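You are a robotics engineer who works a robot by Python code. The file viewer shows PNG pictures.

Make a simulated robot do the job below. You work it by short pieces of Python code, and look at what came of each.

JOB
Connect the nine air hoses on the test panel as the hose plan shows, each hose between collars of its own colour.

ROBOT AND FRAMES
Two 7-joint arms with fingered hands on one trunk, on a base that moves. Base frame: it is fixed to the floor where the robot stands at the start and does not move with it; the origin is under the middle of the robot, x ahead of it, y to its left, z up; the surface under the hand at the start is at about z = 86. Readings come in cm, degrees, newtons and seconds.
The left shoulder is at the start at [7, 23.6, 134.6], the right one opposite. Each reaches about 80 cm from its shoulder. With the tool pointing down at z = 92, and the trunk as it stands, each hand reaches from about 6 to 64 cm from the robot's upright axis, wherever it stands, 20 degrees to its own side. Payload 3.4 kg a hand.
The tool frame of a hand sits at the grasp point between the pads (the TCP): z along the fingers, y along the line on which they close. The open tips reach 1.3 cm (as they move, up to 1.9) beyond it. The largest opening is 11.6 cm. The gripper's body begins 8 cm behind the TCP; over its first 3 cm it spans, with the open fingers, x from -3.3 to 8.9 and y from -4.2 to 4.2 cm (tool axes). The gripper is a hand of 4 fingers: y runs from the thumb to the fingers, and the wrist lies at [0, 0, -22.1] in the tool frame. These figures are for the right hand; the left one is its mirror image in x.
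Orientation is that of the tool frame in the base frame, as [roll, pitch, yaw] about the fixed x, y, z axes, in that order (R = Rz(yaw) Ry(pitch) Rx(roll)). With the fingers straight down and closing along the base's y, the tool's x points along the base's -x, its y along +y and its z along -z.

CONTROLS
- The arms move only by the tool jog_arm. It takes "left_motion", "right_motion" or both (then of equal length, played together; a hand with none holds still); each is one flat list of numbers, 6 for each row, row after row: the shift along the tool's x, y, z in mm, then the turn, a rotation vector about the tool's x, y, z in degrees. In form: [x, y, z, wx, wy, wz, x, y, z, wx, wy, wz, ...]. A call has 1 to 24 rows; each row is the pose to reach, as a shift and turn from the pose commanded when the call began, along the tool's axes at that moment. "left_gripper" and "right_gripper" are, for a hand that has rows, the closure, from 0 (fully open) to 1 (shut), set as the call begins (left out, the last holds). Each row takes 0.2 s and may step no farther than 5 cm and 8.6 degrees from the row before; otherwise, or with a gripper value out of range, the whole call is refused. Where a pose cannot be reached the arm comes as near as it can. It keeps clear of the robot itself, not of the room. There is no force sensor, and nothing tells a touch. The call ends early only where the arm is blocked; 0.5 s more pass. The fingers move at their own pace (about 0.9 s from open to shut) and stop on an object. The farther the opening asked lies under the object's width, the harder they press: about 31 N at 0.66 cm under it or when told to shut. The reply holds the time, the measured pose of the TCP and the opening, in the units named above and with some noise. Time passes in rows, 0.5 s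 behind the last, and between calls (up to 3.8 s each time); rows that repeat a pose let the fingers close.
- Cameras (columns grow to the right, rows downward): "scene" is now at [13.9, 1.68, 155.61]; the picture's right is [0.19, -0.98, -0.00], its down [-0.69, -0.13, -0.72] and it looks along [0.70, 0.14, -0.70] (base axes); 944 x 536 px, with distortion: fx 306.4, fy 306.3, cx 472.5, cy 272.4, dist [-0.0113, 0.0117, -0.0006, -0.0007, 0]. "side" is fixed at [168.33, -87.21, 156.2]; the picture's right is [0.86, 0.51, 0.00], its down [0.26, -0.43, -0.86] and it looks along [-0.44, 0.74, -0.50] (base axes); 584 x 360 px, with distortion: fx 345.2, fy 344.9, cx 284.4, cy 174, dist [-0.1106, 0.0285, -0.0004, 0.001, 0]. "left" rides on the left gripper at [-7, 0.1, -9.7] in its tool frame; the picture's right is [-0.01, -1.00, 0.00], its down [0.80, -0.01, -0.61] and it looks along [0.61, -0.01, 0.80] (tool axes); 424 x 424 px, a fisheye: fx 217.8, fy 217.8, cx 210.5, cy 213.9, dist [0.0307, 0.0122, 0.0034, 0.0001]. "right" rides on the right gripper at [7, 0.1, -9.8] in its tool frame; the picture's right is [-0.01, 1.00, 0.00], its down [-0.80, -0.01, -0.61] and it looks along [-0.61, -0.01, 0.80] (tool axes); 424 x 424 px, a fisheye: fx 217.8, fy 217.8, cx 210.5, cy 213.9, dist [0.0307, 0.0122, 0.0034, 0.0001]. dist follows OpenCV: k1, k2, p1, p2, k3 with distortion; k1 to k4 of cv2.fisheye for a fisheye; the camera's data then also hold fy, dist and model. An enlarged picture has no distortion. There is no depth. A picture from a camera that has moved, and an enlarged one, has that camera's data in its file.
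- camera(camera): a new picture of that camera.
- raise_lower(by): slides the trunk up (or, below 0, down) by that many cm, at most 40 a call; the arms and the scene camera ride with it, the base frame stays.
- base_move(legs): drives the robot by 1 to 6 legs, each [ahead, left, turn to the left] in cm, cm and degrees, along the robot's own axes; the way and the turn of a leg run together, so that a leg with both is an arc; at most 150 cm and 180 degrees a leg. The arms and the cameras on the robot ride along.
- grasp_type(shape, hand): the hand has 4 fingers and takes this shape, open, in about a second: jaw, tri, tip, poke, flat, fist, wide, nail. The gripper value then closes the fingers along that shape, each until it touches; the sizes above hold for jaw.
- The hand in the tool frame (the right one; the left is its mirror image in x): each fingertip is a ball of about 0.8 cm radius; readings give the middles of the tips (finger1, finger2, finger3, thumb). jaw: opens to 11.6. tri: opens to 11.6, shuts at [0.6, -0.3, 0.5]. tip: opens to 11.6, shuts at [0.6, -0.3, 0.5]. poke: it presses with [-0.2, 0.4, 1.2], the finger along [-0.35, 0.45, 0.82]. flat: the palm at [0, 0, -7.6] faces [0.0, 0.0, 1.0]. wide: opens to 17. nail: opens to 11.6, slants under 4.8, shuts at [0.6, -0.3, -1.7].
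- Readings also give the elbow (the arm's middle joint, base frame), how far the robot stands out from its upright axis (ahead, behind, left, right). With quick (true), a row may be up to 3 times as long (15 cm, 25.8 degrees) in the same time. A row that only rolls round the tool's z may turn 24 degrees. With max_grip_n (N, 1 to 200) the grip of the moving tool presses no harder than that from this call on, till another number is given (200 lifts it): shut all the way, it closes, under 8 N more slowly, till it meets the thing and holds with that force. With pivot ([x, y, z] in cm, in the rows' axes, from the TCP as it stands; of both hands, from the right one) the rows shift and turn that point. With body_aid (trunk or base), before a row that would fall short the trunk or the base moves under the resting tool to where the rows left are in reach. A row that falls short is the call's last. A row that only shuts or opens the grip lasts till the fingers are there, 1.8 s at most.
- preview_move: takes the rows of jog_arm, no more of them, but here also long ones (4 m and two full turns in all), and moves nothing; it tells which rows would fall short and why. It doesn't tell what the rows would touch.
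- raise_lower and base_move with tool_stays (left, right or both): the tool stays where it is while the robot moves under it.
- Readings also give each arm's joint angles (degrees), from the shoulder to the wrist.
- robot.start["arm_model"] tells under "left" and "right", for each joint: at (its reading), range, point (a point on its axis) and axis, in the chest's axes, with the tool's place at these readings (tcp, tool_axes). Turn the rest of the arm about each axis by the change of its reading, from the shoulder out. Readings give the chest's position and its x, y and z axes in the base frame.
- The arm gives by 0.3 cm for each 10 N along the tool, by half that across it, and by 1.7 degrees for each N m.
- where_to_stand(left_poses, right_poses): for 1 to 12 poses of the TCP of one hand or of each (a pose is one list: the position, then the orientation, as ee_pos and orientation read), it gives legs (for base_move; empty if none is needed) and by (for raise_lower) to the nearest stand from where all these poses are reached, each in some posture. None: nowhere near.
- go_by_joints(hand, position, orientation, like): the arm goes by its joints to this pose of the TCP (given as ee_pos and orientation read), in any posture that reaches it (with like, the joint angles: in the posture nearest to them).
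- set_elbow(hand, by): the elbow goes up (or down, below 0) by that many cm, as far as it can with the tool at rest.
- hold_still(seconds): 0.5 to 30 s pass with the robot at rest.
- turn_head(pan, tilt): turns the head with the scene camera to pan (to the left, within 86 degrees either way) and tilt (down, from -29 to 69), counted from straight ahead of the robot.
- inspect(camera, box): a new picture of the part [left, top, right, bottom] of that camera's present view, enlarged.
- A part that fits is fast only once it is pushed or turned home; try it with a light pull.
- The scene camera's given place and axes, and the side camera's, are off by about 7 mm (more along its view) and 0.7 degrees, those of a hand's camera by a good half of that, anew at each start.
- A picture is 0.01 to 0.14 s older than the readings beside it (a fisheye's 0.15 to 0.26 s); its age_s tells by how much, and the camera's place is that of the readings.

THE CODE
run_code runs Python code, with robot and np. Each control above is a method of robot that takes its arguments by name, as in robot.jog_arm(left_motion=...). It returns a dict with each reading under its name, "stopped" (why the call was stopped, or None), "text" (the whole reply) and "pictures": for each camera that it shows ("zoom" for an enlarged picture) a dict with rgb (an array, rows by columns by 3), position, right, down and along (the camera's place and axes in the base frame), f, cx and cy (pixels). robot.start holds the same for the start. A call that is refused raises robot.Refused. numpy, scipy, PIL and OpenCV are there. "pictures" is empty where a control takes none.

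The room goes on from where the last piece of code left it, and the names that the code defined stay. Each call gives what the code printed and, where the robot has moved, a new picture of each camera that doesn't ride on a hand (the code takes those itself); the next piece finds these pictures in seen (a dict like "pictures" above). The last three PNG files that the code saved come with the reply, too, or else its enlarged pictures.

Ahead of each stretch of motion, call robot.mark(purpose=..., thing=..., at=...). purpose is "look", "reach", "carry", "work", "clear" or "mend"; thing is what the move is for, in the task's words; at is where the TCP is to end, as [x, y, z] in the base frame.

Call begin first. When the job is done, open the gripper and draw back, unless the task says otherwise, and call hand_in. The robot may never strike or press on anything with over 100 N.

Request:
begin()

```text
The code runs in /workdir/runs/start0.
time_s: 0.0
left_ee_pos: [30.84, 16.13, 98.29]
left_orientation: [179.9, -0.1, 179.9]
left_width: 11.6
left_shape: jaw
left_fingertips: [[-1.9, 6.63, 0.53], [1.92, 6.59, 0.49], [1.88, -6.61, 0.44], [-1.84, -6.65, 0.53]]
left_joint angles: [0.0, 28.3, -29.3, 132.7, 27.1, -115.2, 134.9]
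left_elbow: [9.52, 35.27, 109.91]
right_ee_pos: [37.72, -16.48, 103.7]
right_orientation: [180.0, 0.0, 179.9]
right_width: 11.6
right_shape: jaw
right_fingertips: [[1.92, 6.6, 0.58], [-1.88, 6.56, 0.46], [-1.9, -6.65, 0.61], [1.91, -6.63, 0.55]]
right_joint angles: [32.8, 41.8, -45.4, 123.5, 55.6, -109.3, -30.9]
right_elbow: [20.82, -40.54, 117.67]
trunk travel left (down, up): [-85.3, 8.7]
robot x, y, heading: [-0.01, 0.18, 0.0]
stands out: [42.5, 26.3, 42.5, 47.8]
chest position: [0.23, -0.04, 134.6]
chest axes: [[1.0, 0.0, -0.0018], [0.0, 1.0, 0.0001], [0.0018, -0.0001, 1.0]]
head pan, tilt: [11.1, 44.2]
at 0 s; pictures: scene, side
```

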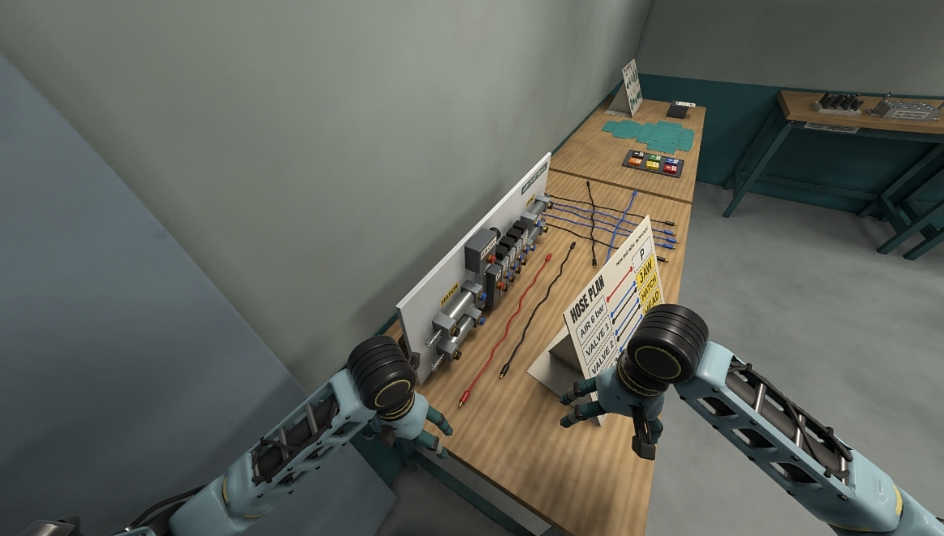

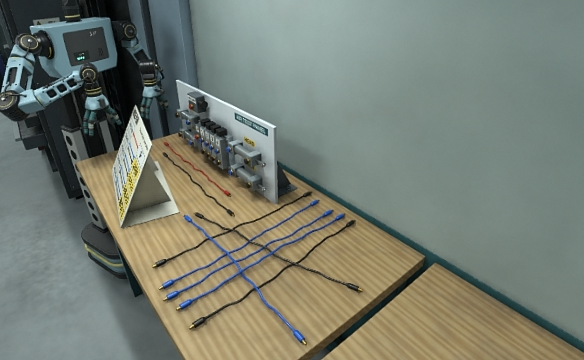

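```python
import numpy as np, cv2, json
from PIL import Image
print(robot.start.keys())
for k,v in robot.start['pictures'].items():
    print(k,{a:(b if a!='rgb' else b.shape) for a,b in v.items()})
print(robot.start['arm_model'])
def save(p,name,scale=1):
    im=Image.fromarray(p['rgb'])
    if scale!=1: im=im.resize((int(im.width*scale),int(im.height*scale)),Image.LANCZOS)
    im.save(name)
r=robot.inspect(camera='scene',box=[540,200,700,400]); save(r['pictures']['zoom'],'a.png'); print({a:(b if a!='rgb' else b.shape) for a,b in r['pictures']['zoom'].items()})
r=robot.inspect(camera='scene',box=[390,140,600,400]); save(r['pictures']['zoom'],'b.png')
r=robot.inspect(camera='side',box=[100,70,400,360]); save(r['pictures']['zoom'],'c.png')
```

```text
dict_keys(['stopped', 'text', 'time_s', 'left_ee_pos', 'left_orientation', 'left_width', 'left_shape', 'left_fingertips', 'left_joint angles', 'left_elbow', 'right_ee_pos', 'right_orientation', 'right_width', 'right_shape', 'right_fingertips', 'right_joint angles', 'right_elbow', 'trunk travel left (down, up)', 'robot x, y, heading', 'stands out', 'chest position', 'chest axes', 'head pan, tilt', 'pictures', 'arm_model'])
scene {'position': array([ 13.9 ,   1.68, 155.61]), 'right': array([ 1.932e-01, -9.812e-01, -5.000e-04]), 'down': array([-0.6852, -0.1346, -0.7159]), 'along': array([ 0.7023,  0.1386, -0.6983]), 'f': 306.4, 'cx': 472.5, 'cy': 272.4, 'fy': 306.3, 'dist': array([-0.0113,  0.0117, -0.0006, -0.0007,  0.    ]), 'model': 'radial', 'age_s': 0.088, 'rgb': (536, 944, 3)}
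right {'position': array([ 30.71, -16.36, 113.54]), 'right': array([9.3e-03, 1.0e+00, 2.0e-04]), 'down': array([ 0.7955, -0.0075,  0.6059]), 'along': array([ 0.6059, -0.0055, -0.7955]), 'f': 217.8, 'cx': 210.5, 'cy': 213.9, 'fy': 217.8, 'dist': array([0.0307, 0.0122, 0.0034, 0.0001]), 'model': 'fisheye', 'age_s': 0.163, 'rgb': (424, 424, 3)}
left {'position': array([ 37.85,  16.31, 108.16]), 'right': array([ 1.e-02, -1.e+00,  1.e-04]), 'down': array([-0.7948, -0.0079,  0.6068]), 'along': array([-0.6068, -0.0062, -0.7948]), 'f': 217.8, 'cx': 210.5, 'cy': 213.9, 'fy': 217.8, 'dist': array([0.0307, 0.0122, 0.0034, 0.0001]), 'model': 'fisheye', 'age_s': 0.178, 'rgb': (424, 424, 3)}
side {'position': array([168.33, -87.21, 156.2 ]), 'right': array([0.8587, 0.5125, 0.    ]), 'down': array([ 0.2584, -0.4329, -0.8636]), 'along': array([-0.4426,  0.7416, -0.5041]), 'f': 345.2, 'cx': 284.4, 'cy': 174.0, 'fy': 344.9, 'dist': array([-0.1106,  0.0285, -0.0004,  0.001 ,  0.    ]), 'model': 'radial', 'age_s': 0.068, 'rgb': (360, 584, 3)}
{'left': {'at': [0.0, 28.3, -29.32, 132.66, 27.15, -115.17, 134.86], 'range': [[-66.0, 170.0], [-23.0, 147.0], [-147.0, 147.0], [2.0, 144.0], [-164.0, 164.0], [-115.0, 115.0], [-172.0, 172.0]], 'point': [[6.76, 16.94, 0.02], [6.76, 23.63, 0.02], [6.77, 27.52, -7.21], [9.3, 35.36, -24.73], [17.22, 29.32, -22.88], [30.44, 16.14, -14.07], [30.45, 16.14, -19.57]], 'axis': [[0.0, -1.0, 0.0001], [1.0, 0.0, 0.0017], [-0.0015, -0.474, 0.8805], [-0.489, -0.7677, -0.4141], [-0.6404, 0.6383, -0.4271], [-0.7053, -0.7089, -0.0017], [-0.0026, 0.0001, 1.0]], 'slides': [False, False, False, False, False, False, False], 'tcp': [30.5, 16.14, -36.21], 'tool_axes': [[-1.0, 0.0, -0.0026], [0.0, 1.0, -0.0001], [0.0026, -0.0001, -1.0]]}, 'right': {'at': [32.84, 41.83, -45.4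, 123.49, 55.61, -109.29, -30.85], 'range': [[-66.0, 170.0], [-23.0, 147.0], [-147.0, 147.0], [2.0, 144.0], [-164.0, 164.0], [-115.0, 115.0], [-172.0, 172.0]], 'point': [[6.76, -16.9, 0.02], [6.76, -23.59, 0.02], [10.08, -29.06, -5.11], [20.27, -40.31, -17.12], [27.27, -33.19, -15.43], [37.25, -16.47, -8.6], [37.26, -16.47, -14.1]], 'axis': [[0.0, -1.0, 0.0001], [-0.8392, -0.0001, -0.5438], [0.4052, -0.667, -0.6252], [0.3429, -0.5231, 0.7803], [0.4832, 0.8105, 0.3311], [0.8585, -0.5129, 0.0028], [0.0029, -0.0007, -1.0]], 'slides': [False, False, False, False, False, False, False], 'tcp': [37.31, -16.48, -30.74], 'tool_axes': [[-1.0, 0.0001, -0.0029], [0.0001, 1.0, -0.0007], [0.0029, -0.0007, -1.0]]}}
{'position': array([ 13.9 ,   1.68, 155.61]), 'right': array([ 1.932e-01, -9.812e-01, -5.000e-04]), 'down': array([-0.6852, -0.1346, -0.7159]), 'along': array([ 0.7023,  0.1386, -0.6983]), 'f': 817.5, 'cx': 76.8, 'cy': 193.6, 'age_s': 0.088, 'rgb': (536, 944, 3)}
at 0 s; pictures: a.png, b.png, c.png
```

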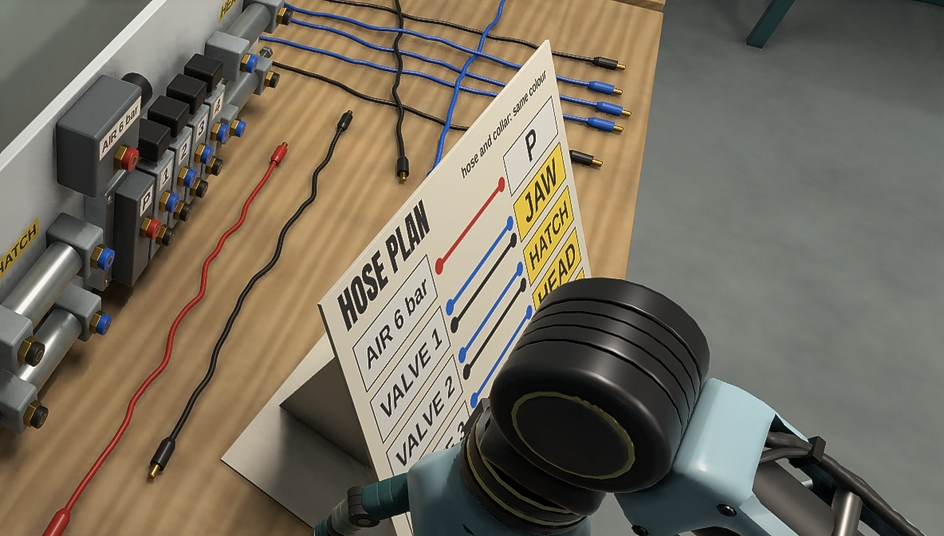

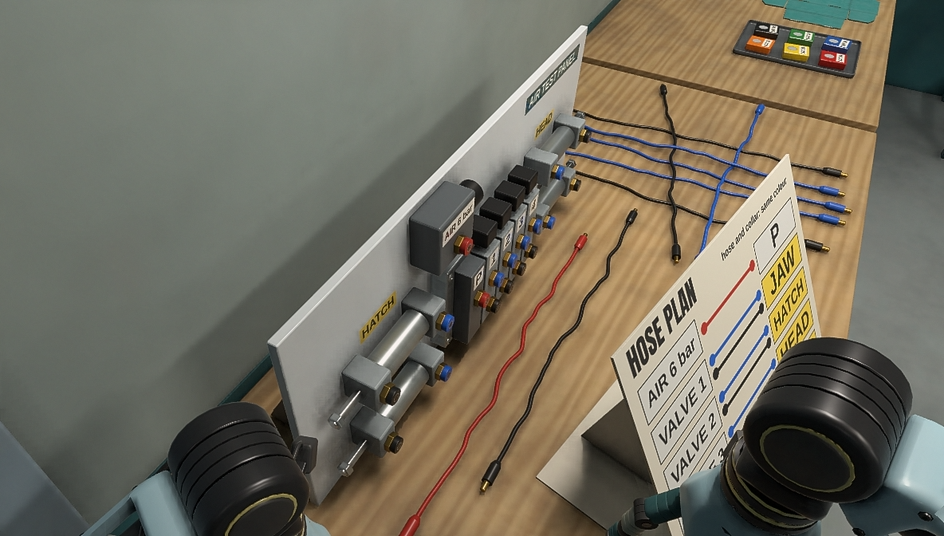

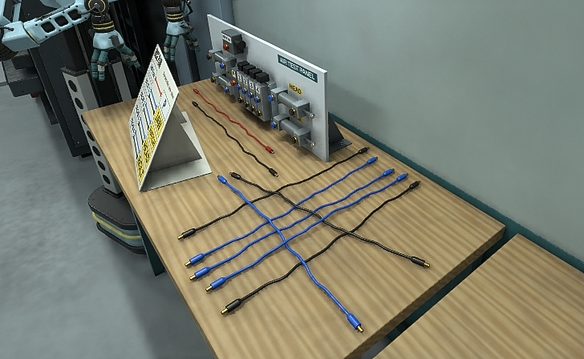

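```python
from scipy.spatial.transform import Rotation as Rot
np.set_printoptions(precision=2,suppress=True,linewidth=160)
def Kof(p): return np.array([[p['f'],0,p['cx']],[0,p.get('fy',p['f']),p['cy']],[0,0,1.]])
def Rof(p):
    M=np.array([p['right'],p['down'],p['along']],float)
    u,s,vt=np.linalg.svd(M); return u@vt
def ray(p,uv):
    uv=np.array(uv,float).reshape(-1,1,2)
    K=Kof(p)
    if p.get('model')=='fisheye': n=cv2.fisheye.undistortPoints(uv,K,np.array(p['dist'],float))
    elif 'dist' in p: n=cv2.undistortPointsIter(uv,K,np.array(p['dist'],float),None,None,(3,100,1e-9))
    else: n=cv2.undistortPoints(uv,K,None)
    n=n.reshape(-1,2); d=np.c_[n,np.ones(len(n))]@Rof(p)
    d/=np.linalg.norm(d,axis=1,keepdims=True)
    return d[0] if len(d)==1 else d
def onz(p,uv,z):
    d=np.atleast_2d(ray(p,uv)); o=np.array(p['position']); r=o+d*((z-o[2])/d[:,2:3])
    return r[0] if len(r)==1 else r
def proj(p,X):
    X=np.atleast_2d(np.array(X,float)); c=(X-np.array(p['position']))@Rof(p).T
    K=Kof(p)
    if p.get('model')=='fisheye':
        r=np.hypot(c[:,0],c[:,1]); th=np.arctan2(r,c[:,2]); k=p['dist']
        td=th*(1+k[0]*th**2+k[1]*th**4+k[2]*th**6+k[3]*th**8)
        u=np.c_[K[0,0]*td*c[:,0]/np.maximum(r,1e-9)+K[0,2],K[1,1]*td*c[:,1]/np.maximum(r,1e-9)+K[1,2]]
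    else:
        u=cv2.projectPoints(c.reshape(-1,1,3),np.zeros(3),np.zeros(3),K,np.array(p.get('dist',np.zeros(5)),float))[0].reshape(-1,2)
    return u[0] if len(u)==1 else u
def tri(obs):
    A=np.zeros((3,3));b=np.zeros(3)
    for p,uv in obs:
        d=ray(p,uv);M=np.eye(3)-np.outer(d,d);A+=M;b+=M@np.array(p['position'])
    X=np.linalg.solve(A,b)
    return X,[round(float(np.linalg.norm(np.cross(X-np.array(p['position']),ray(p,uv)))),2) for p,uv in obs]
S0=robot.start['pictures']['scene'];D0=robot.start['pictures']['side']
for n,a,b in [('panel TL',(397,306),(177,80)),('panel TR',(550,153),(276,126)),('sign TL',(563,313),(135,105)),('sign TR',(648,215),(152,144)),('red end',(549,256),(228,194)),('red end2',(462,403),(166,143)),('blk',(574,244),(232,213)),('blk2',(503,374),(165,155)),('blue x',(635,193),(302,339)),('blk x',(588,183),(358,289))]:
    print(n,*tri([(S0,a),(D0,b)]))
print('table scene',onz(S0,[(692,204),(645,535),(551,170),(411,443),(551,526),(398,316)],86))
print('table side',onz(D0,[(76,162),(185,358),(425,256),(300,358),(180,134)],86))
print('sign base',onz(D0,[(121,227),(179,211)],86), onz(S0,[(527,371),(601,425)],86))
print('panel base',onz(D0,[(276,203)],86), onz(S0,[(419,385)],86))
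save(robot.start['pictures']['right'],'a.png',2);save(robot.start['pictures']['left'],'b.png',2);save(D0,'c.png',2)
```

```text
panel TL [ 45.09  21.64 114.52] [0.63, 0.63]
panel TR [114.86  -3.57 114.77] [0.77, 0.77]
sign TL [ 50.74  -7.11 112.35] [0.58, 0.58]
sign TR [ 86.4  -28.55 112.47] [0.54, 0.54]
red end [96.85 -8.36 86.49] [0.52, 0.52]
red end2 [42.44 10.58 86.18] [1.13, 1.13]
blk [105.29 -16.94  86.52] [0.67, 0.67]
blk2 [51.26  2.13 85.86] [0.9, 0.9]
blue x [147.73 -45.49  86.01] [0.29, 0.29]
blk x [153.34 -25.55  86.01] [0.41, 0.41]
table scene [[142.47 -67.73  86.  ]
 [ 25.72 -26.44  86.  ]
 [162.79  -8.67  86.  ]
 [ 31.68  18.2   86.  ]
 [ 23.73 -10.48  86.  ]
 [ 62.42  32.83  86.  ]]
table side [[ 20.99 -22.72  86.  ]
 [128.62 -62.49  86.  ]
 [166.2   -3.72  86.  ]
 [149.67 -49.47  86.  ]
 [ 40.08  23.54  86.  ]]
sign base [[ 78.48 -40.83  86.  ]
 [ 88.49 -24.28  86.  ]] [[ 52.53  -4.29  86.  ]
 [ 42.94 -20.86  86.  ]]
panel base [114.57  -2.91  86.  ] [44.02 20.54 86.  ]
at 0 s; pictures: a.png, b.png, c.png
```

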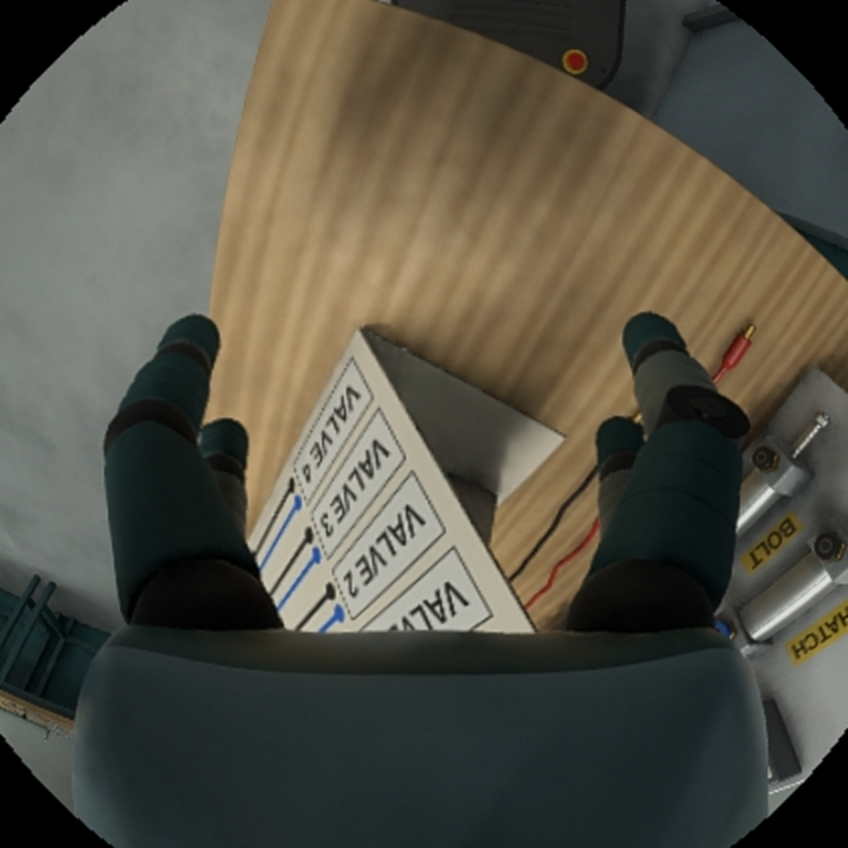

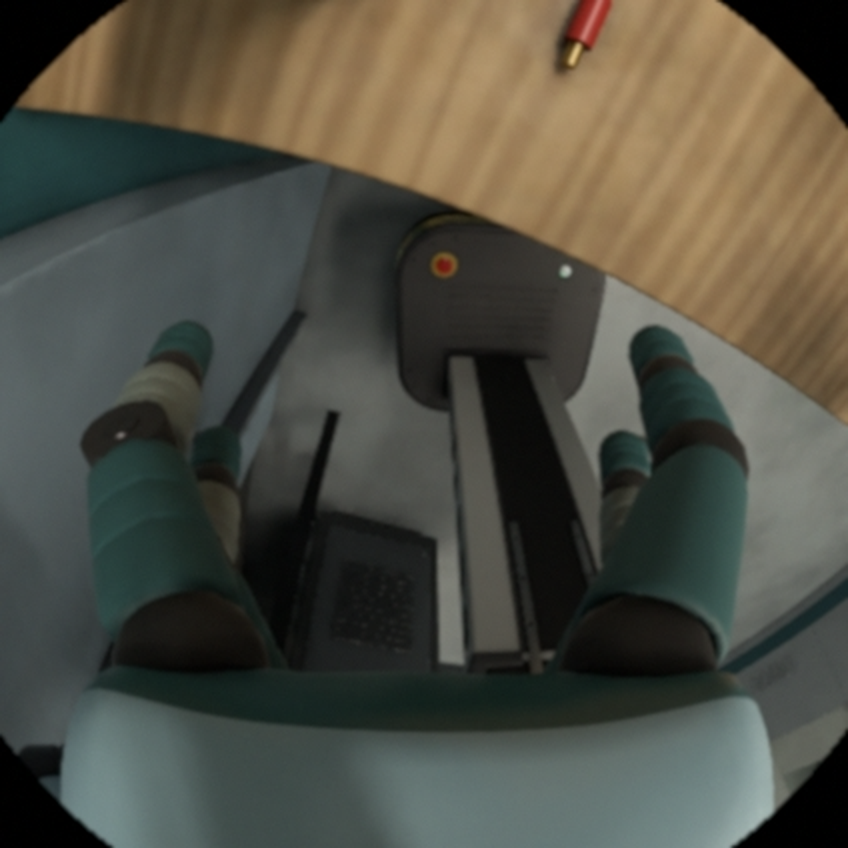

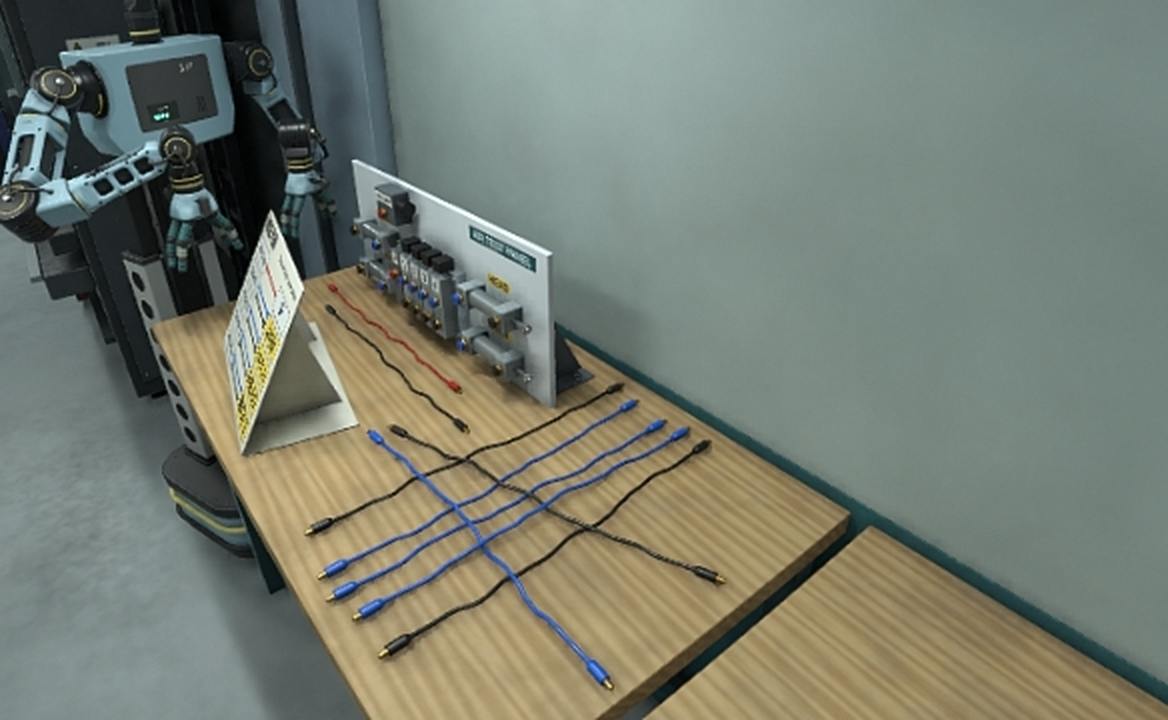

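```python
def zoom(cam,box,name=None,scale=1):
    r=robot.inspect(camera=cam,box=[int(b) for b in box]); p=r['pictures']['zoom']
    if name: save(p,name,scale)
    return p
Z0a=zoom('scene',[420,280,560,415],'a.png')
Z0b=zoom('scene',[450,225,608,315],'b.png')
Z0c=zoom('scene',[470,185,628,275],'c.png')
for z in (Z0a,Z0b,Z0c): print(z['f'],z['cx'],z['cy'])
```

```text
1211.1 402.2 -30.1
1818.8 135.4 281.8
1818.8 16.4 519.7
at 0 s; pictures: a.png, b.png, c.png
```

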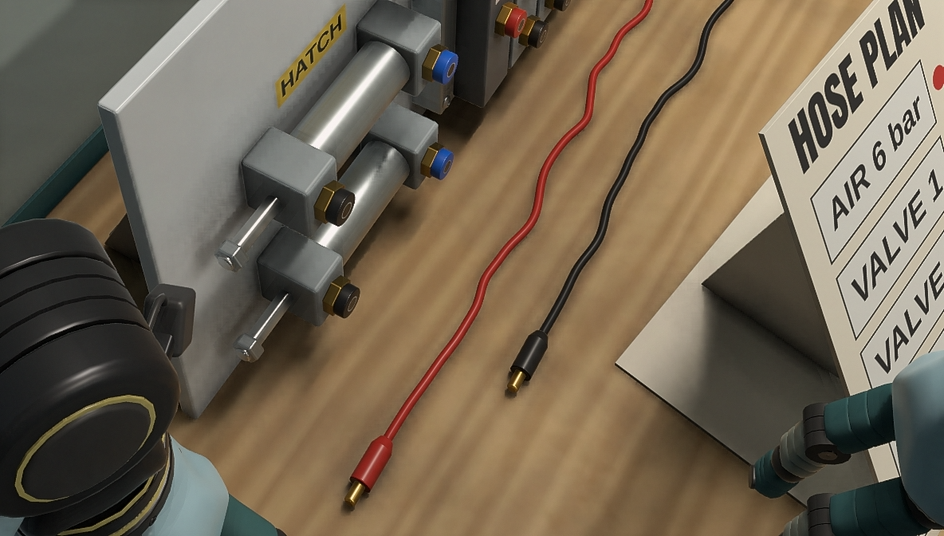

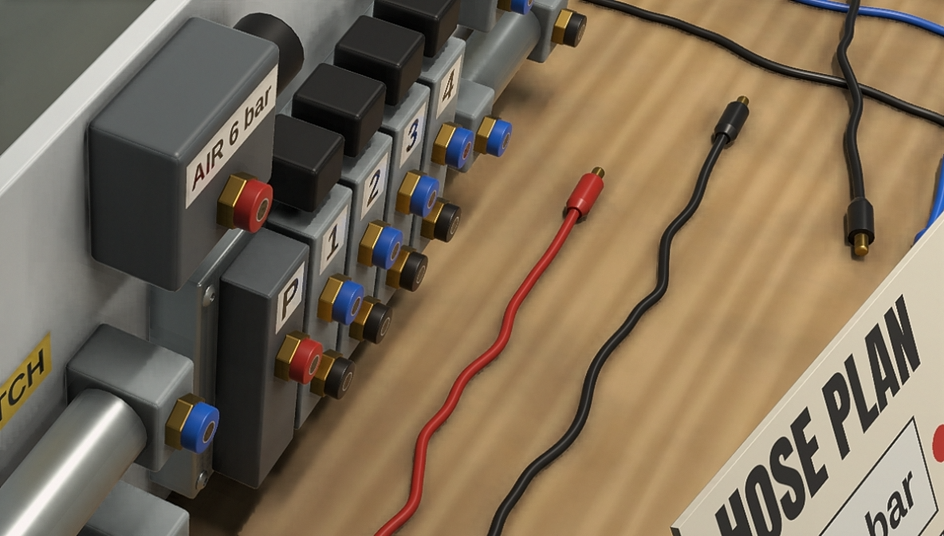

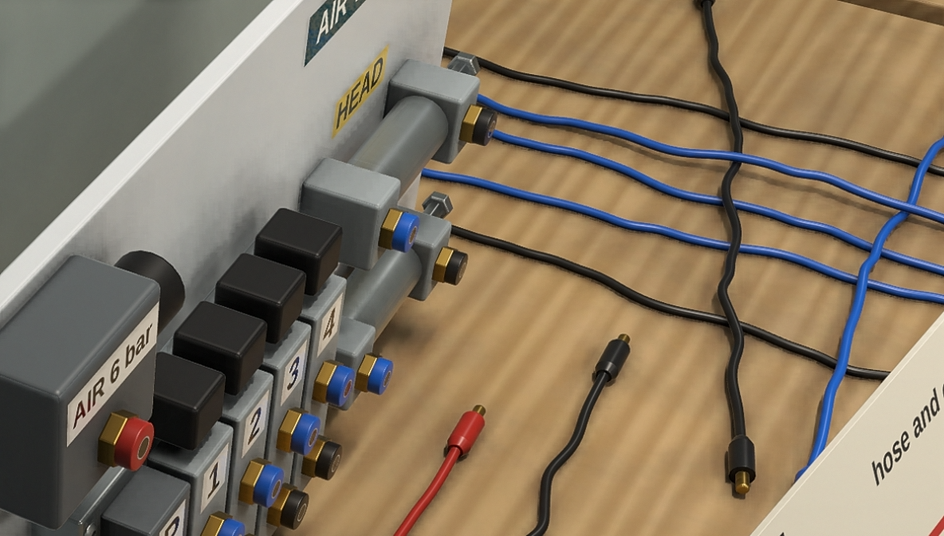

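```python
Z0d=zoom('side',[170,85,290,205],'a.png',2)
Z0e=zoom('side',[145,255,242,335],'b.png',2)
Z0f=zoom('side',[95,100,195,230],'c.png',2)
for z in (Z0d,Z0e,Z0f): print(z['f'],z['cx'],z['cy'])
```

```text
1014.0 455.1 266.8
1432.3 682.9 -339.2
917.1 673.5 204.5
at 0 s; pictures: a.png, b.png, c.png
```

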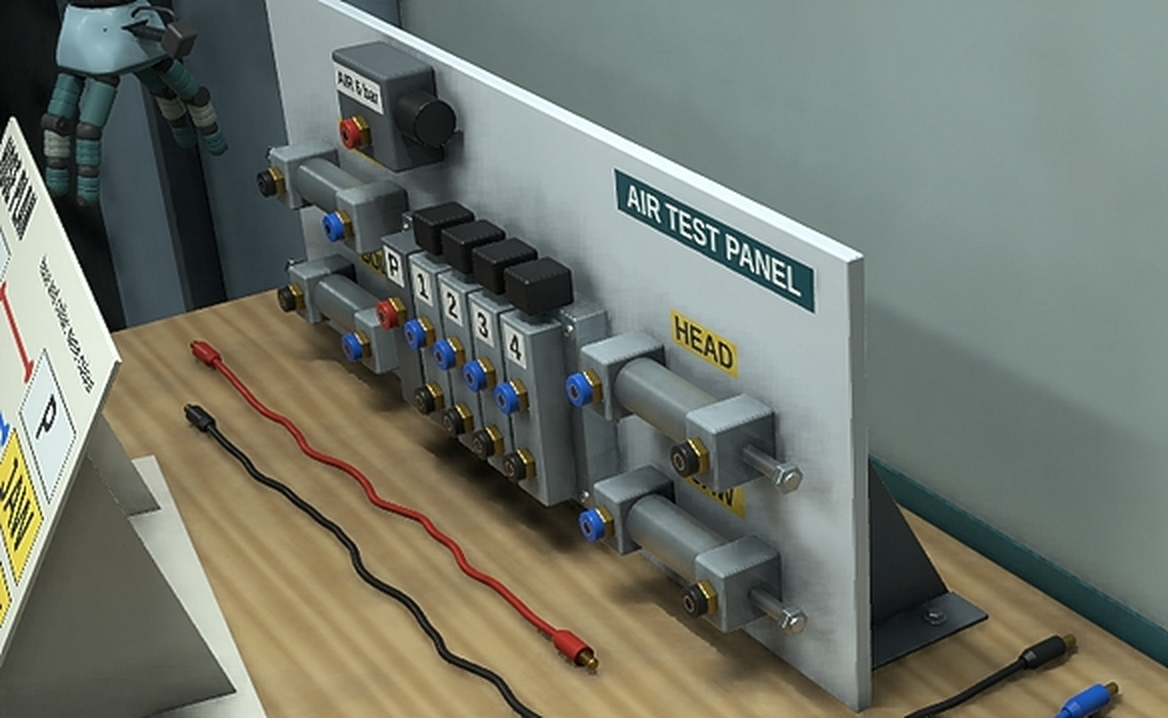

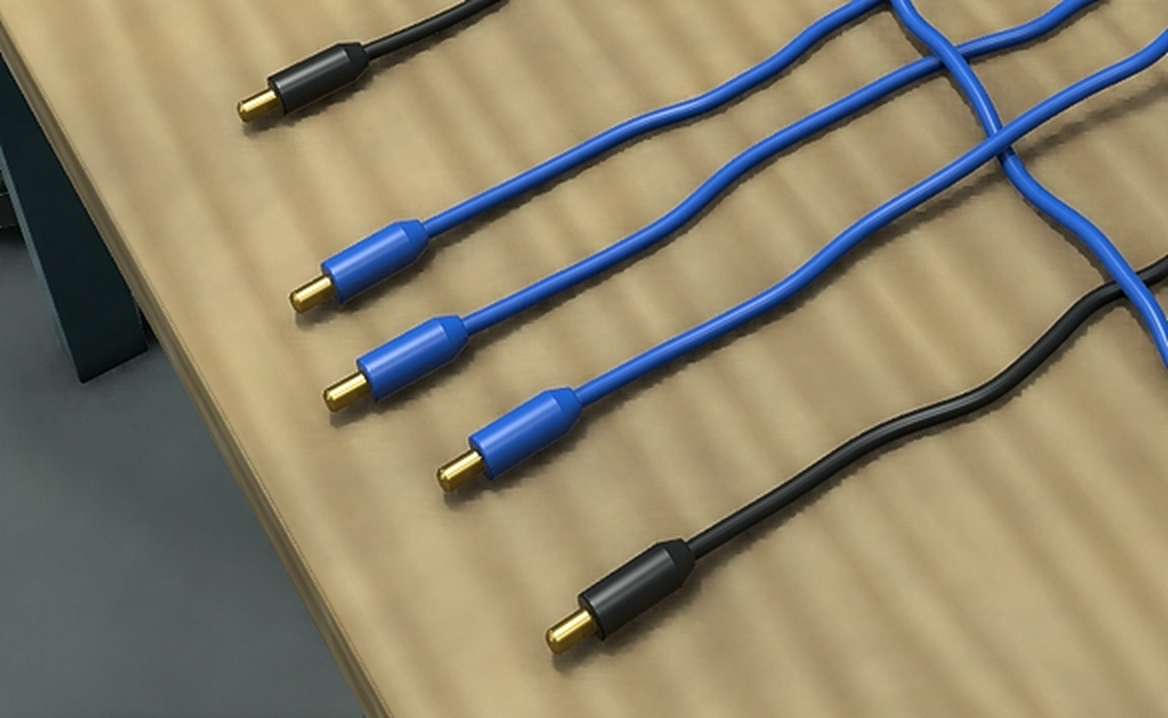

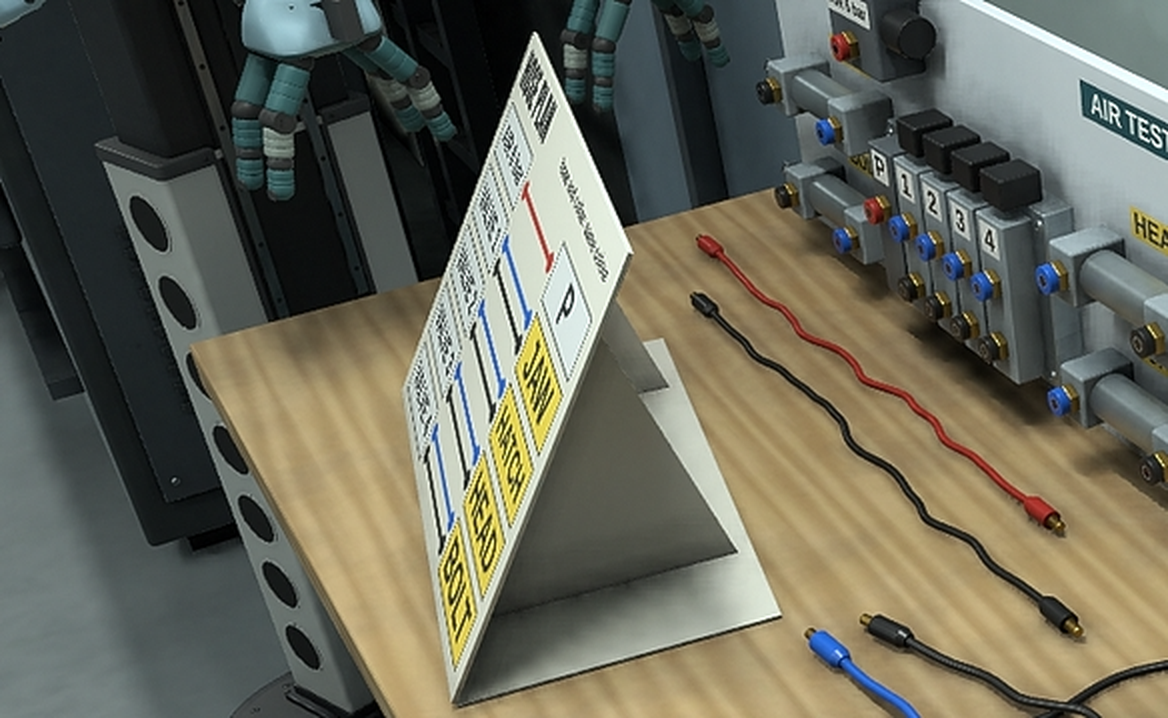

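```python
TH=np.radians(-20)
RT=np.array([[np.cos(TH),np.sin(TH),0],[-np.sin(TH),np.cos(TH),0],[0,0,1]])  # base->table
def T(X): return np.array(X,float)@RT.T
def B(U): return np.array(U,float)@RT
h=lambda a:(a[0]/2-.25,a[1]/2-.25)
P0={'HATCHk':[(Z0a,(345,210)),(Z0d,h((263,185)))],
'HATCHb':[(Z0a,(451,69)),(Z0d,h((330,228)))],
'BOLTk':[(Z0a,(352,302)),(Z0d,h((285,299)))],
'BOLTb':[(Z0a,(446,165)),(Z0d,h((349,348)))],
'AIR':[(Z0b,(263,209)),(Z0d,h((347,134)))],
'P':[(Z0b,(313,364)),(Z0d,h((385,314)))],
'1b':[(Z0b,(354,305)),(Z0d,h((412,335)))],
'2b':[(Z0b,(393,250)),(Z0d,h((442,355)))],
'3b':[(Z0b,(431,198)),(Z0d,h((473,376)))],
'4b':[(Z0b,(466,150)),(Z0d,h((505,399)))],
'1k':[(Z0b,(346,380)),(Z0d,h((423,399)))],
'2k':[(Z0b,(384,325)),(Z0d,h((452,421)))],
'3k':[(Z0b,(419,272)),(Z0d,h((481,443)))],
'4k':[(Z0b,(454,222)),(Z0d,h((513,467)))],
'HEADb':[(Z0c,(412,234)),(Z0d,h((577,391)))],
'HEADk':[(Z0c,(492,127)),(Z0d,h((682,460)))],
'JAWb':[(Z0c,(386,376)),(Z0d,h((590,526)))],
'JAWk':[(Z0c,(461,268)),(Z0d,h((692,602)))]}
port0={}
for k,o in P0.items():
    X,e=tri(o);port0[k]=T(X);print(k,T(X),e)
# plug size
a=[onz(Z0e,h(q),86.65) for q in [(549,642),(592,618),(672,560),(692,548)]]
print([np.linalg.norm(x-a[0]) for x in a],T(a[0]),T(a[-1]))
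d=np.linalg.norm(a[1]-Z0e['position']);print('dia',d*np.hypot(25,42)/2/Z0e['f'],'tip',d*27/2/Z0e['f'])
for n,q in dict(k1n=(152,266),k1f=(312,192),b1n=(159,289),b1f=(319,201),b2n=(164,300),b2f=(333,211),b3n=(177,309),b3f=(345,215),k2n=(190,328),k2f=(355,221),bxl=(185,215),bxr=(306,344),kxl=(195,213),kxr=(362,290),rl=(165,142),rr=(230,195),kl=(163,153),kr=(234,215)).items(): print(n,T(onz(D0,q,86.6)))
```

```text
HATCHk [ 43.3   29.23 101.08] [0.82, 0.82]
HATCHb [ 54.95  29.23 101.18] [0.81, 0.81]
BOLTk [43.36 29.27 91.66] [0.95, 0.95]
BOLTb [54.88 29.28 91.68] [0.81, 0.81]
AIR [ 59.54  29.64 109.32] [0.79, 0.79]
P [63.52 28.72 97.53] [0.84, 0.84]
1b [67.74 28.71 97.48] [0.74, 0.74]
2b [71.97 28.77 97.49] [0.75, 0.75]
3b [76.24 28.77 97.51] [0.76, 0.76]
4b [80.47 28.78 97.46] [0.74, 0.74]
1k [67.75 28.77 92.52] [0.85, 0.85]
2k [72.   28.79 92.49] [0.82, 0.82]
3k [76.19 28.79 92.54] [0.74, 0.74]
4k [80.52 28.79 92.54] [0.72, 0.72]
HEADb [ 89.13  29.39 101.2 ] [0.65, 0.65]
HEADk [100.72  29.39 101.28] [0.6, 0.6]
JAWb [89.11 29.41 91.72] [0.66, 0.66]
JAWk [100.63  29.47  91.69] [0.6, 0.6]
[np.float64(0.0), np.float64(1.2243040794452196), np.float64(3.752198172627424), np.float64(4.3605057809803895)] [136.37 -10.69  86.65] [136.19  -6.33  86.65]
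dia 1.499058588916725 tip 0.8280838149231842
k1n [111.76  -9.98  86.6 ]
k1f [112.15  50.5   86.6 ]
b1n [120.91 -11.64  86.6 ]
b1f [117.96  48.45  86.6 ]
b2n [125.09 -12.04  86.6 ]
b2f [125.26  47.97  86.6 ]
b3n [129.65 -10.59  86.6 ]
b3f [129.39  49.45  86.6 ]
k2n [136.48 -10.51  86.6 ]
k2f [133.68  49.55  86.6 ]
bxl [95.68  7.82 86.6 ]
bxr [156.15   7.68  86.6 ]
kxl [96.77 11.   86.6 ]
kxr [153.96  29.02  86.6 ]
rl [35.24 25.52 86.6 ]
rr [94.83 26.04 86.6 ]
kl [46.09 20.14 86.6 ]
kr [106.    20.75  86.6 ]
at 0 s; pictures: none, as the robot has not moved
```

```python
print('machine',T(onz(D0,[(72,198),(80,197),(45,170),(20,140)],0)))
print('floor seen',T(onz(S0,[(660,535),(940,535),(940,300),(724,216),(880,252),(905,260)],0)))
print('leg',T(onz(D0,[(135,297),(141,294)],0)))
L0=robot.start['pictures']['left']
print('base',onz(L0,[(200,135),(200,190),(225,107),(292,190),(225,178),(272,180)],20))
z=zoom('side',[0,0,190,310],'a.png',2)
z=zoom('side',[190,200,320,300],'b.png',2)
z=zoom('scene',[545,175,690,275],'c.png')
```

```text
machine [[-100.48  -17.86    0.  ]
 [ -97.69  -11.93    0.  ]
 [-171.67  -30.28    0.  ]
 [-275.8   -45.47    0.  ]]
floor seen [[  61.85  -48.61    0.  ]
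 [ 118.66 -134.83    0.  ]
 [ 283.16 -183.64    0.  ]
 [ 327.88  -67.3     0.  ]
 [ 329.7  -167.79    0.  ]
 [ 325.93 -179.5     0.  ]]
leg [[34.64 -9.28  0.  ]
 [34.6  -5.69  0.  ]]
base [[ 11.4   20.36  20.  ]
 [-15.32  20.72  20.  ]
 [ 23.27  10.47  20.  ]
 [-14.3  -24.22  20.  ]
 [ -8.78   9.22  20.  ]
 [ -9.19 -12.98  20.  ]]
at 0 s; pictures: a.png, b.png, c.png
```

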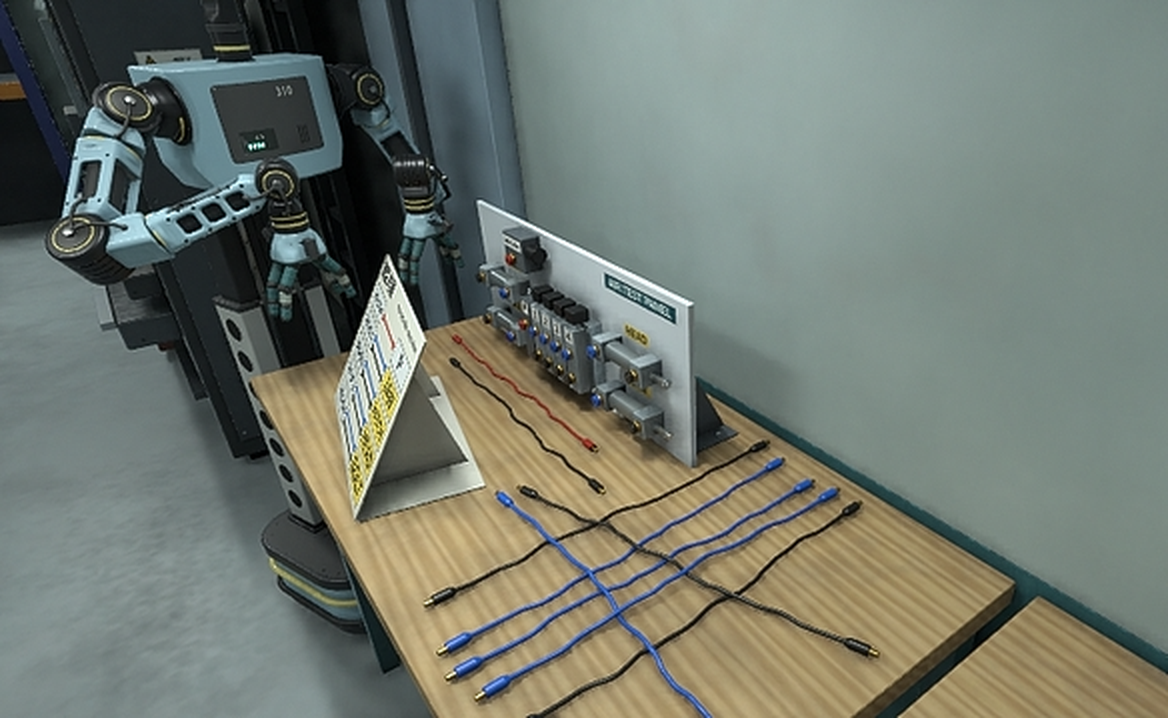

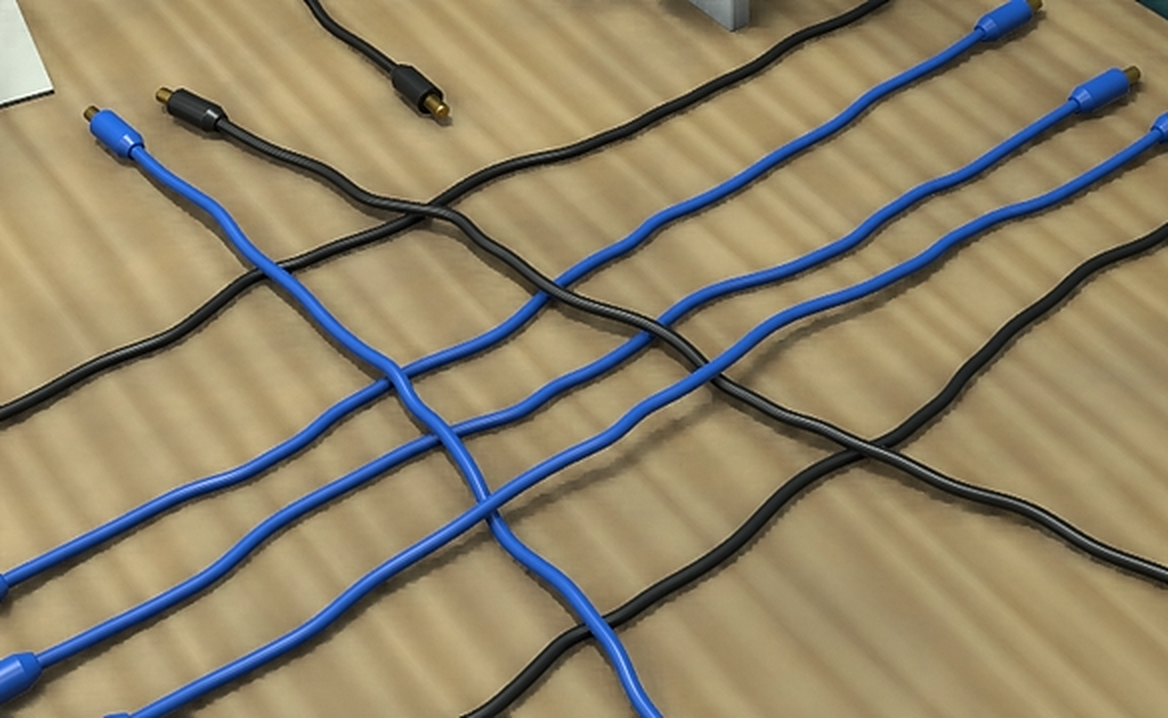

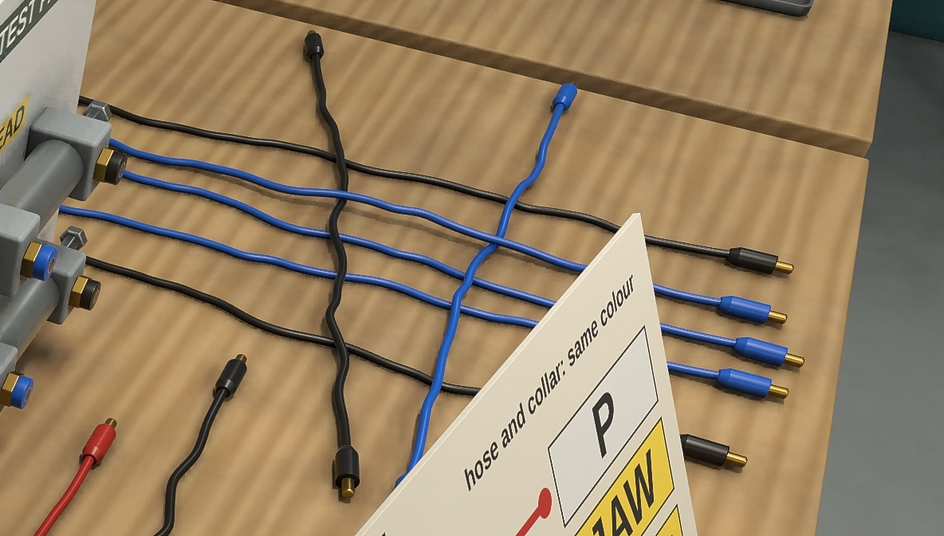

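```python
AM=robot.start['arm_model']
last=robot.start
def keep(r):
    global last
    last=r
    if r.get('stopped'): print('STOPPED',r['stopped'])
    return r
def basepose(r=None):
    r=r or last; x,y,hd=r['robot x, y, heading']; U=T([x,y,0]); return np.array([U[0],U[1],hd+20])
def leg(a,b):
    th=np.radians(b[2]-a[2]); c,s=np.cos(np.radians(a[2])),np.sin(np.radians(a[2]))
    d=np.array([[c,s],[-s,c]])@(np.array(b[:2])-np.array(a[:2]))
    if abs(th)>1e-4:
        V=np.array([[np.sin(th),-(1-np.cos(th))],[1-np.cos(th),np.sin(th)]])/th; d=np.linalg.solve(V,d)
    return [float(d[0]),float(d[1]),float(np.degrees(th))]
robot.mark(purpose='reach',thing='red hose',at=B([82,-11,112]).tolist())
keep(robot.raise_lower(by=8.0))
legs=[leg(basepose(),[0,-50,20]),leg([0,-50,20],[66,-50,90])]
print(legs)
r=keep(robot.base_move(legs=legs)); print(r['text']); print(basepose())
```

```text
[[-17.091007166283436, -47.16463103929542, 0.0], [40.31710572106902, -57.578794173155806, 70.0]]
time_s: 8.6
left_ee_pos: [40.25, -34.69, 106.24]
left_orientation: [-180.0, -0.1, -108.7]
left_width: 11.6
left_shape: jaw
left_fingertips: [[-1.9, 6.63, 0.53], [1.92, 6.59, 0.49], [1.88, -6.61, 0.44], [-1.84, -6.65, 0.53]]
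left_joint angles: [0.0, 28.2, -29.3, 132.6, 27.1, -115.2, 134.8]
left_elbow: [14.87, -49.15, 118.02]
right_ee_pos: [73.4, -38.68, 111.66]
right_orientation: [180.0, -0.1, -108.7]
right_width: 11.6
right_shape: jaw
right_fingertips: [[1.92, 6.6, 0.58], [-1.88, 6.56, 0.46], [-1.9, -6.65, 0.61], [1.91, -6.63, 0.55]]
right_joint angles: [33.0, 41.8, -45.5, 123.4, 55.7, -109.3, -30.8]
right_elbow: [90.28, -62.57, 125.56]
trunk travel left (down, up): [-93.3, 0.7]
robot x, y, heading: [45.69, -68.87, 71.4]
stands out: [42.7, 26.3, 42.4, 47.8]
chest position: [45.82, -68.87, 142.68]
chest axes: [[0.3208, 0.9471, -0.0022], [-0.9471, 0.3208, 0.0004], [0.0011, 0.0019, 1.0]]
head pan, tilt: [11.1, 44.2]
cut short: leg 2
[ 66.49 -49.09  91.4 ]
at 9 s; pictures: scene, side
```

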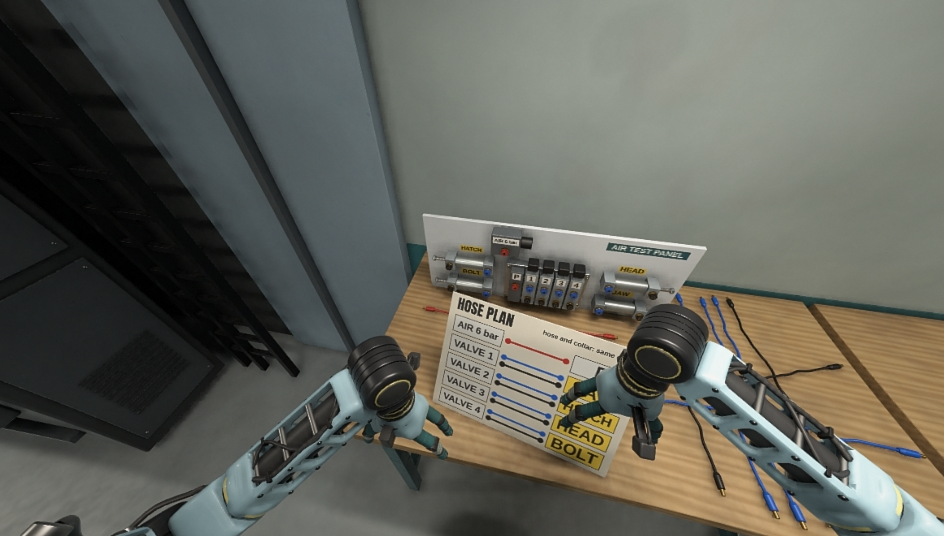

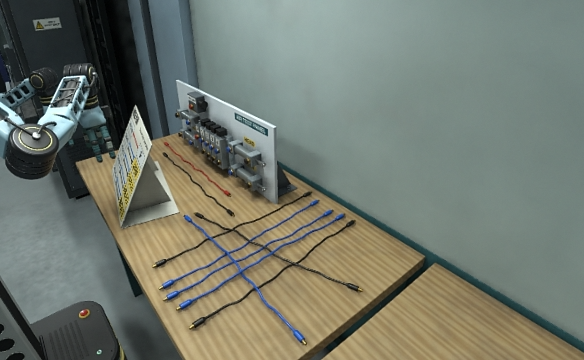

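```python
S1=seen['scene']
Z1s=zoom('scene',[425,285,635,480],'a.png')
Z1a=zoom('scene',[420,215,600,320],'b.png')
Z1b=zoom('scene',[545,235,715,345],'c.png')
print(S1['position'],T(S1['position']))
```

```text
[ 48.56 -55.38 163.59] [ 64.57 -35.43 163.59]
at 9 s; pictures: a.png, b.png, c.png
```

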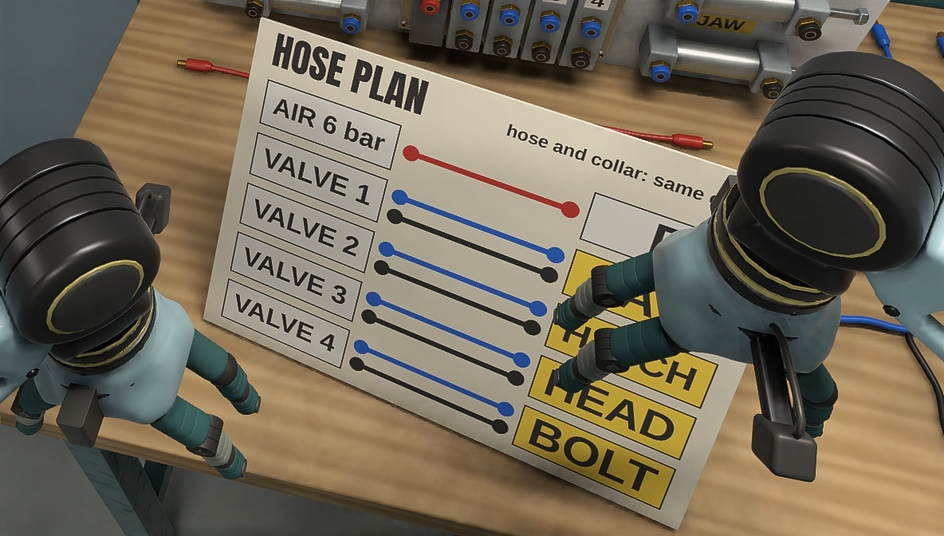

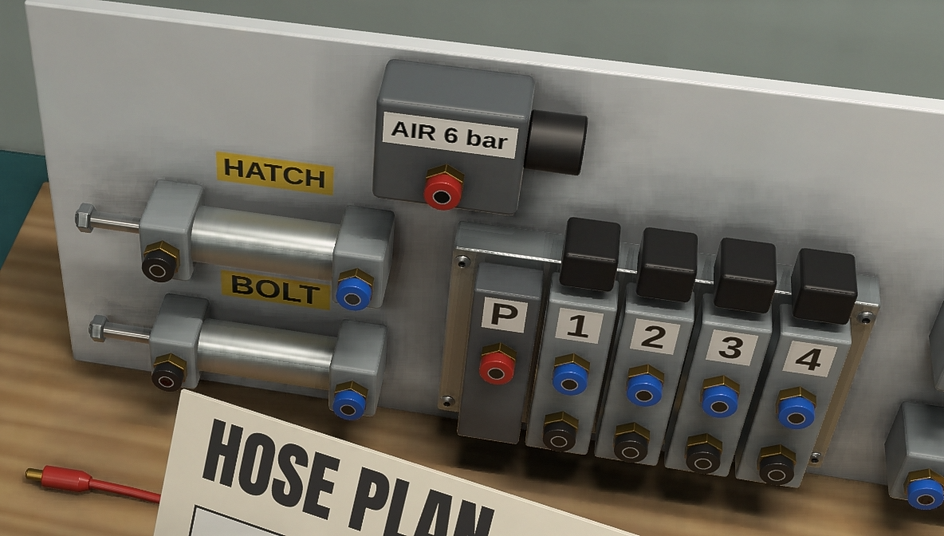

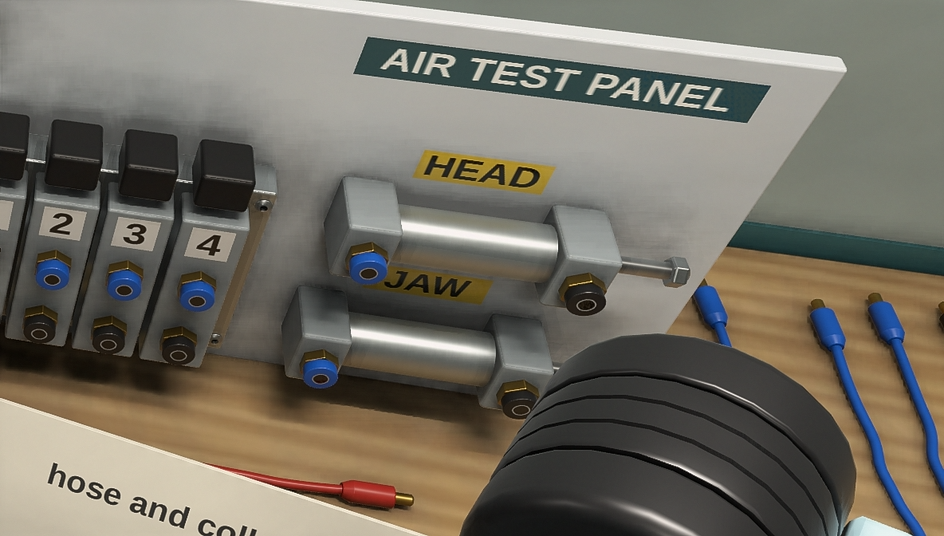

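```python
import time
t=time.time()
rs=[robot.camera(camera='right') for i in range(6)]
print(time.time()-t)
for r in rs: print(r['time_s'],r['right_ee_pos'],r['right_orientation'],r['robot x, y, heading'],r['pictures']['right']['position'],r['pictures']['right']['along']*100,r['right_fingertips'][0],r['right_joint angles'])
print(rs[0]['text'])
r=robot.preview_move(right_motion=[0,0,-100,0,0,0]); print(r)
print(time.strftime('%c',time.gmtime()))
```

```text
2.848010778427124
Traceback (most recent call last):
  File "code9", line 6, in <module>
    for r in rs: print(r['time_s'],r['right_ee_pos'],r['right_orientation'],r['robot x, y, heading'],r['pictures']['right']['position'],r['pictures']['right']['along']*100,r['right_fingertips'][0],r['right_joint angles'])
                       ~^^^^^^^^^^
KeyError: 'time_s'
at 9 s; pictures: none, as the robot has not moved
```

```python
print(rs[0].keys(),rs[0]['text'])
for r in rs: print(r['pictures']['right']['position'],r['pictures']['right']['along']*100,r['pictures']['right']['age_s'])
r=robot.preview_move(right_motion=[0,0,-100,0,0,0]); print(r)
print(last['right_ee_pos'],last['right_orientation'])
print([m for m in dir(robot) if not m.startswith('_')])
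```

```text
dict_keys(['stopped', 'text', 'taken', 'pictures']) taken
[ 71.15 -45.34 121.4 ] [ 19.98  57.13 -79.61] 0.153
[ 71.15 -45.34 121.4 ] [ 19.98  57.13 -79.61] 0.153
[ 71.15 -45.34 121.4 ] [ 19.98  57.13 -79.61] 0.153
[ 71.15 -45.34 121.4 ] [ 19.98  57.13 -79.61] 0.153
[ 71.15 -45.34 121.4 ] [ 19.98  57.13 -79.61] 0.153
[ 71.15 -45.34 121.4 ] [ 19.98  57.13 -79.61] 0.153
{'stopped': None, 'text': 'every row is in reach\nright fingertips at the last pose, as now bent (base frame): [[66.4, -38.5, 121.3], [67.6, -34.9, 121.3], [80.1, -39.1, 121.3], [78.9, -42.7, 121.3]]', 'every row is in reach': '', 'right fingertips at the last pose, as now bent (base frame)': [[66.4, -38.5, 121.3], [67.6, -34.9, 121.3], [80.1, -39.1, 121.3], [78.9, -42.7, 121.3]], 'pictures': {}}
[73.4, -38.68, 111.66] [180.0, -0.1, -108.7]
['Refused', 'start']
at 9 s; pictures: scene, side
```

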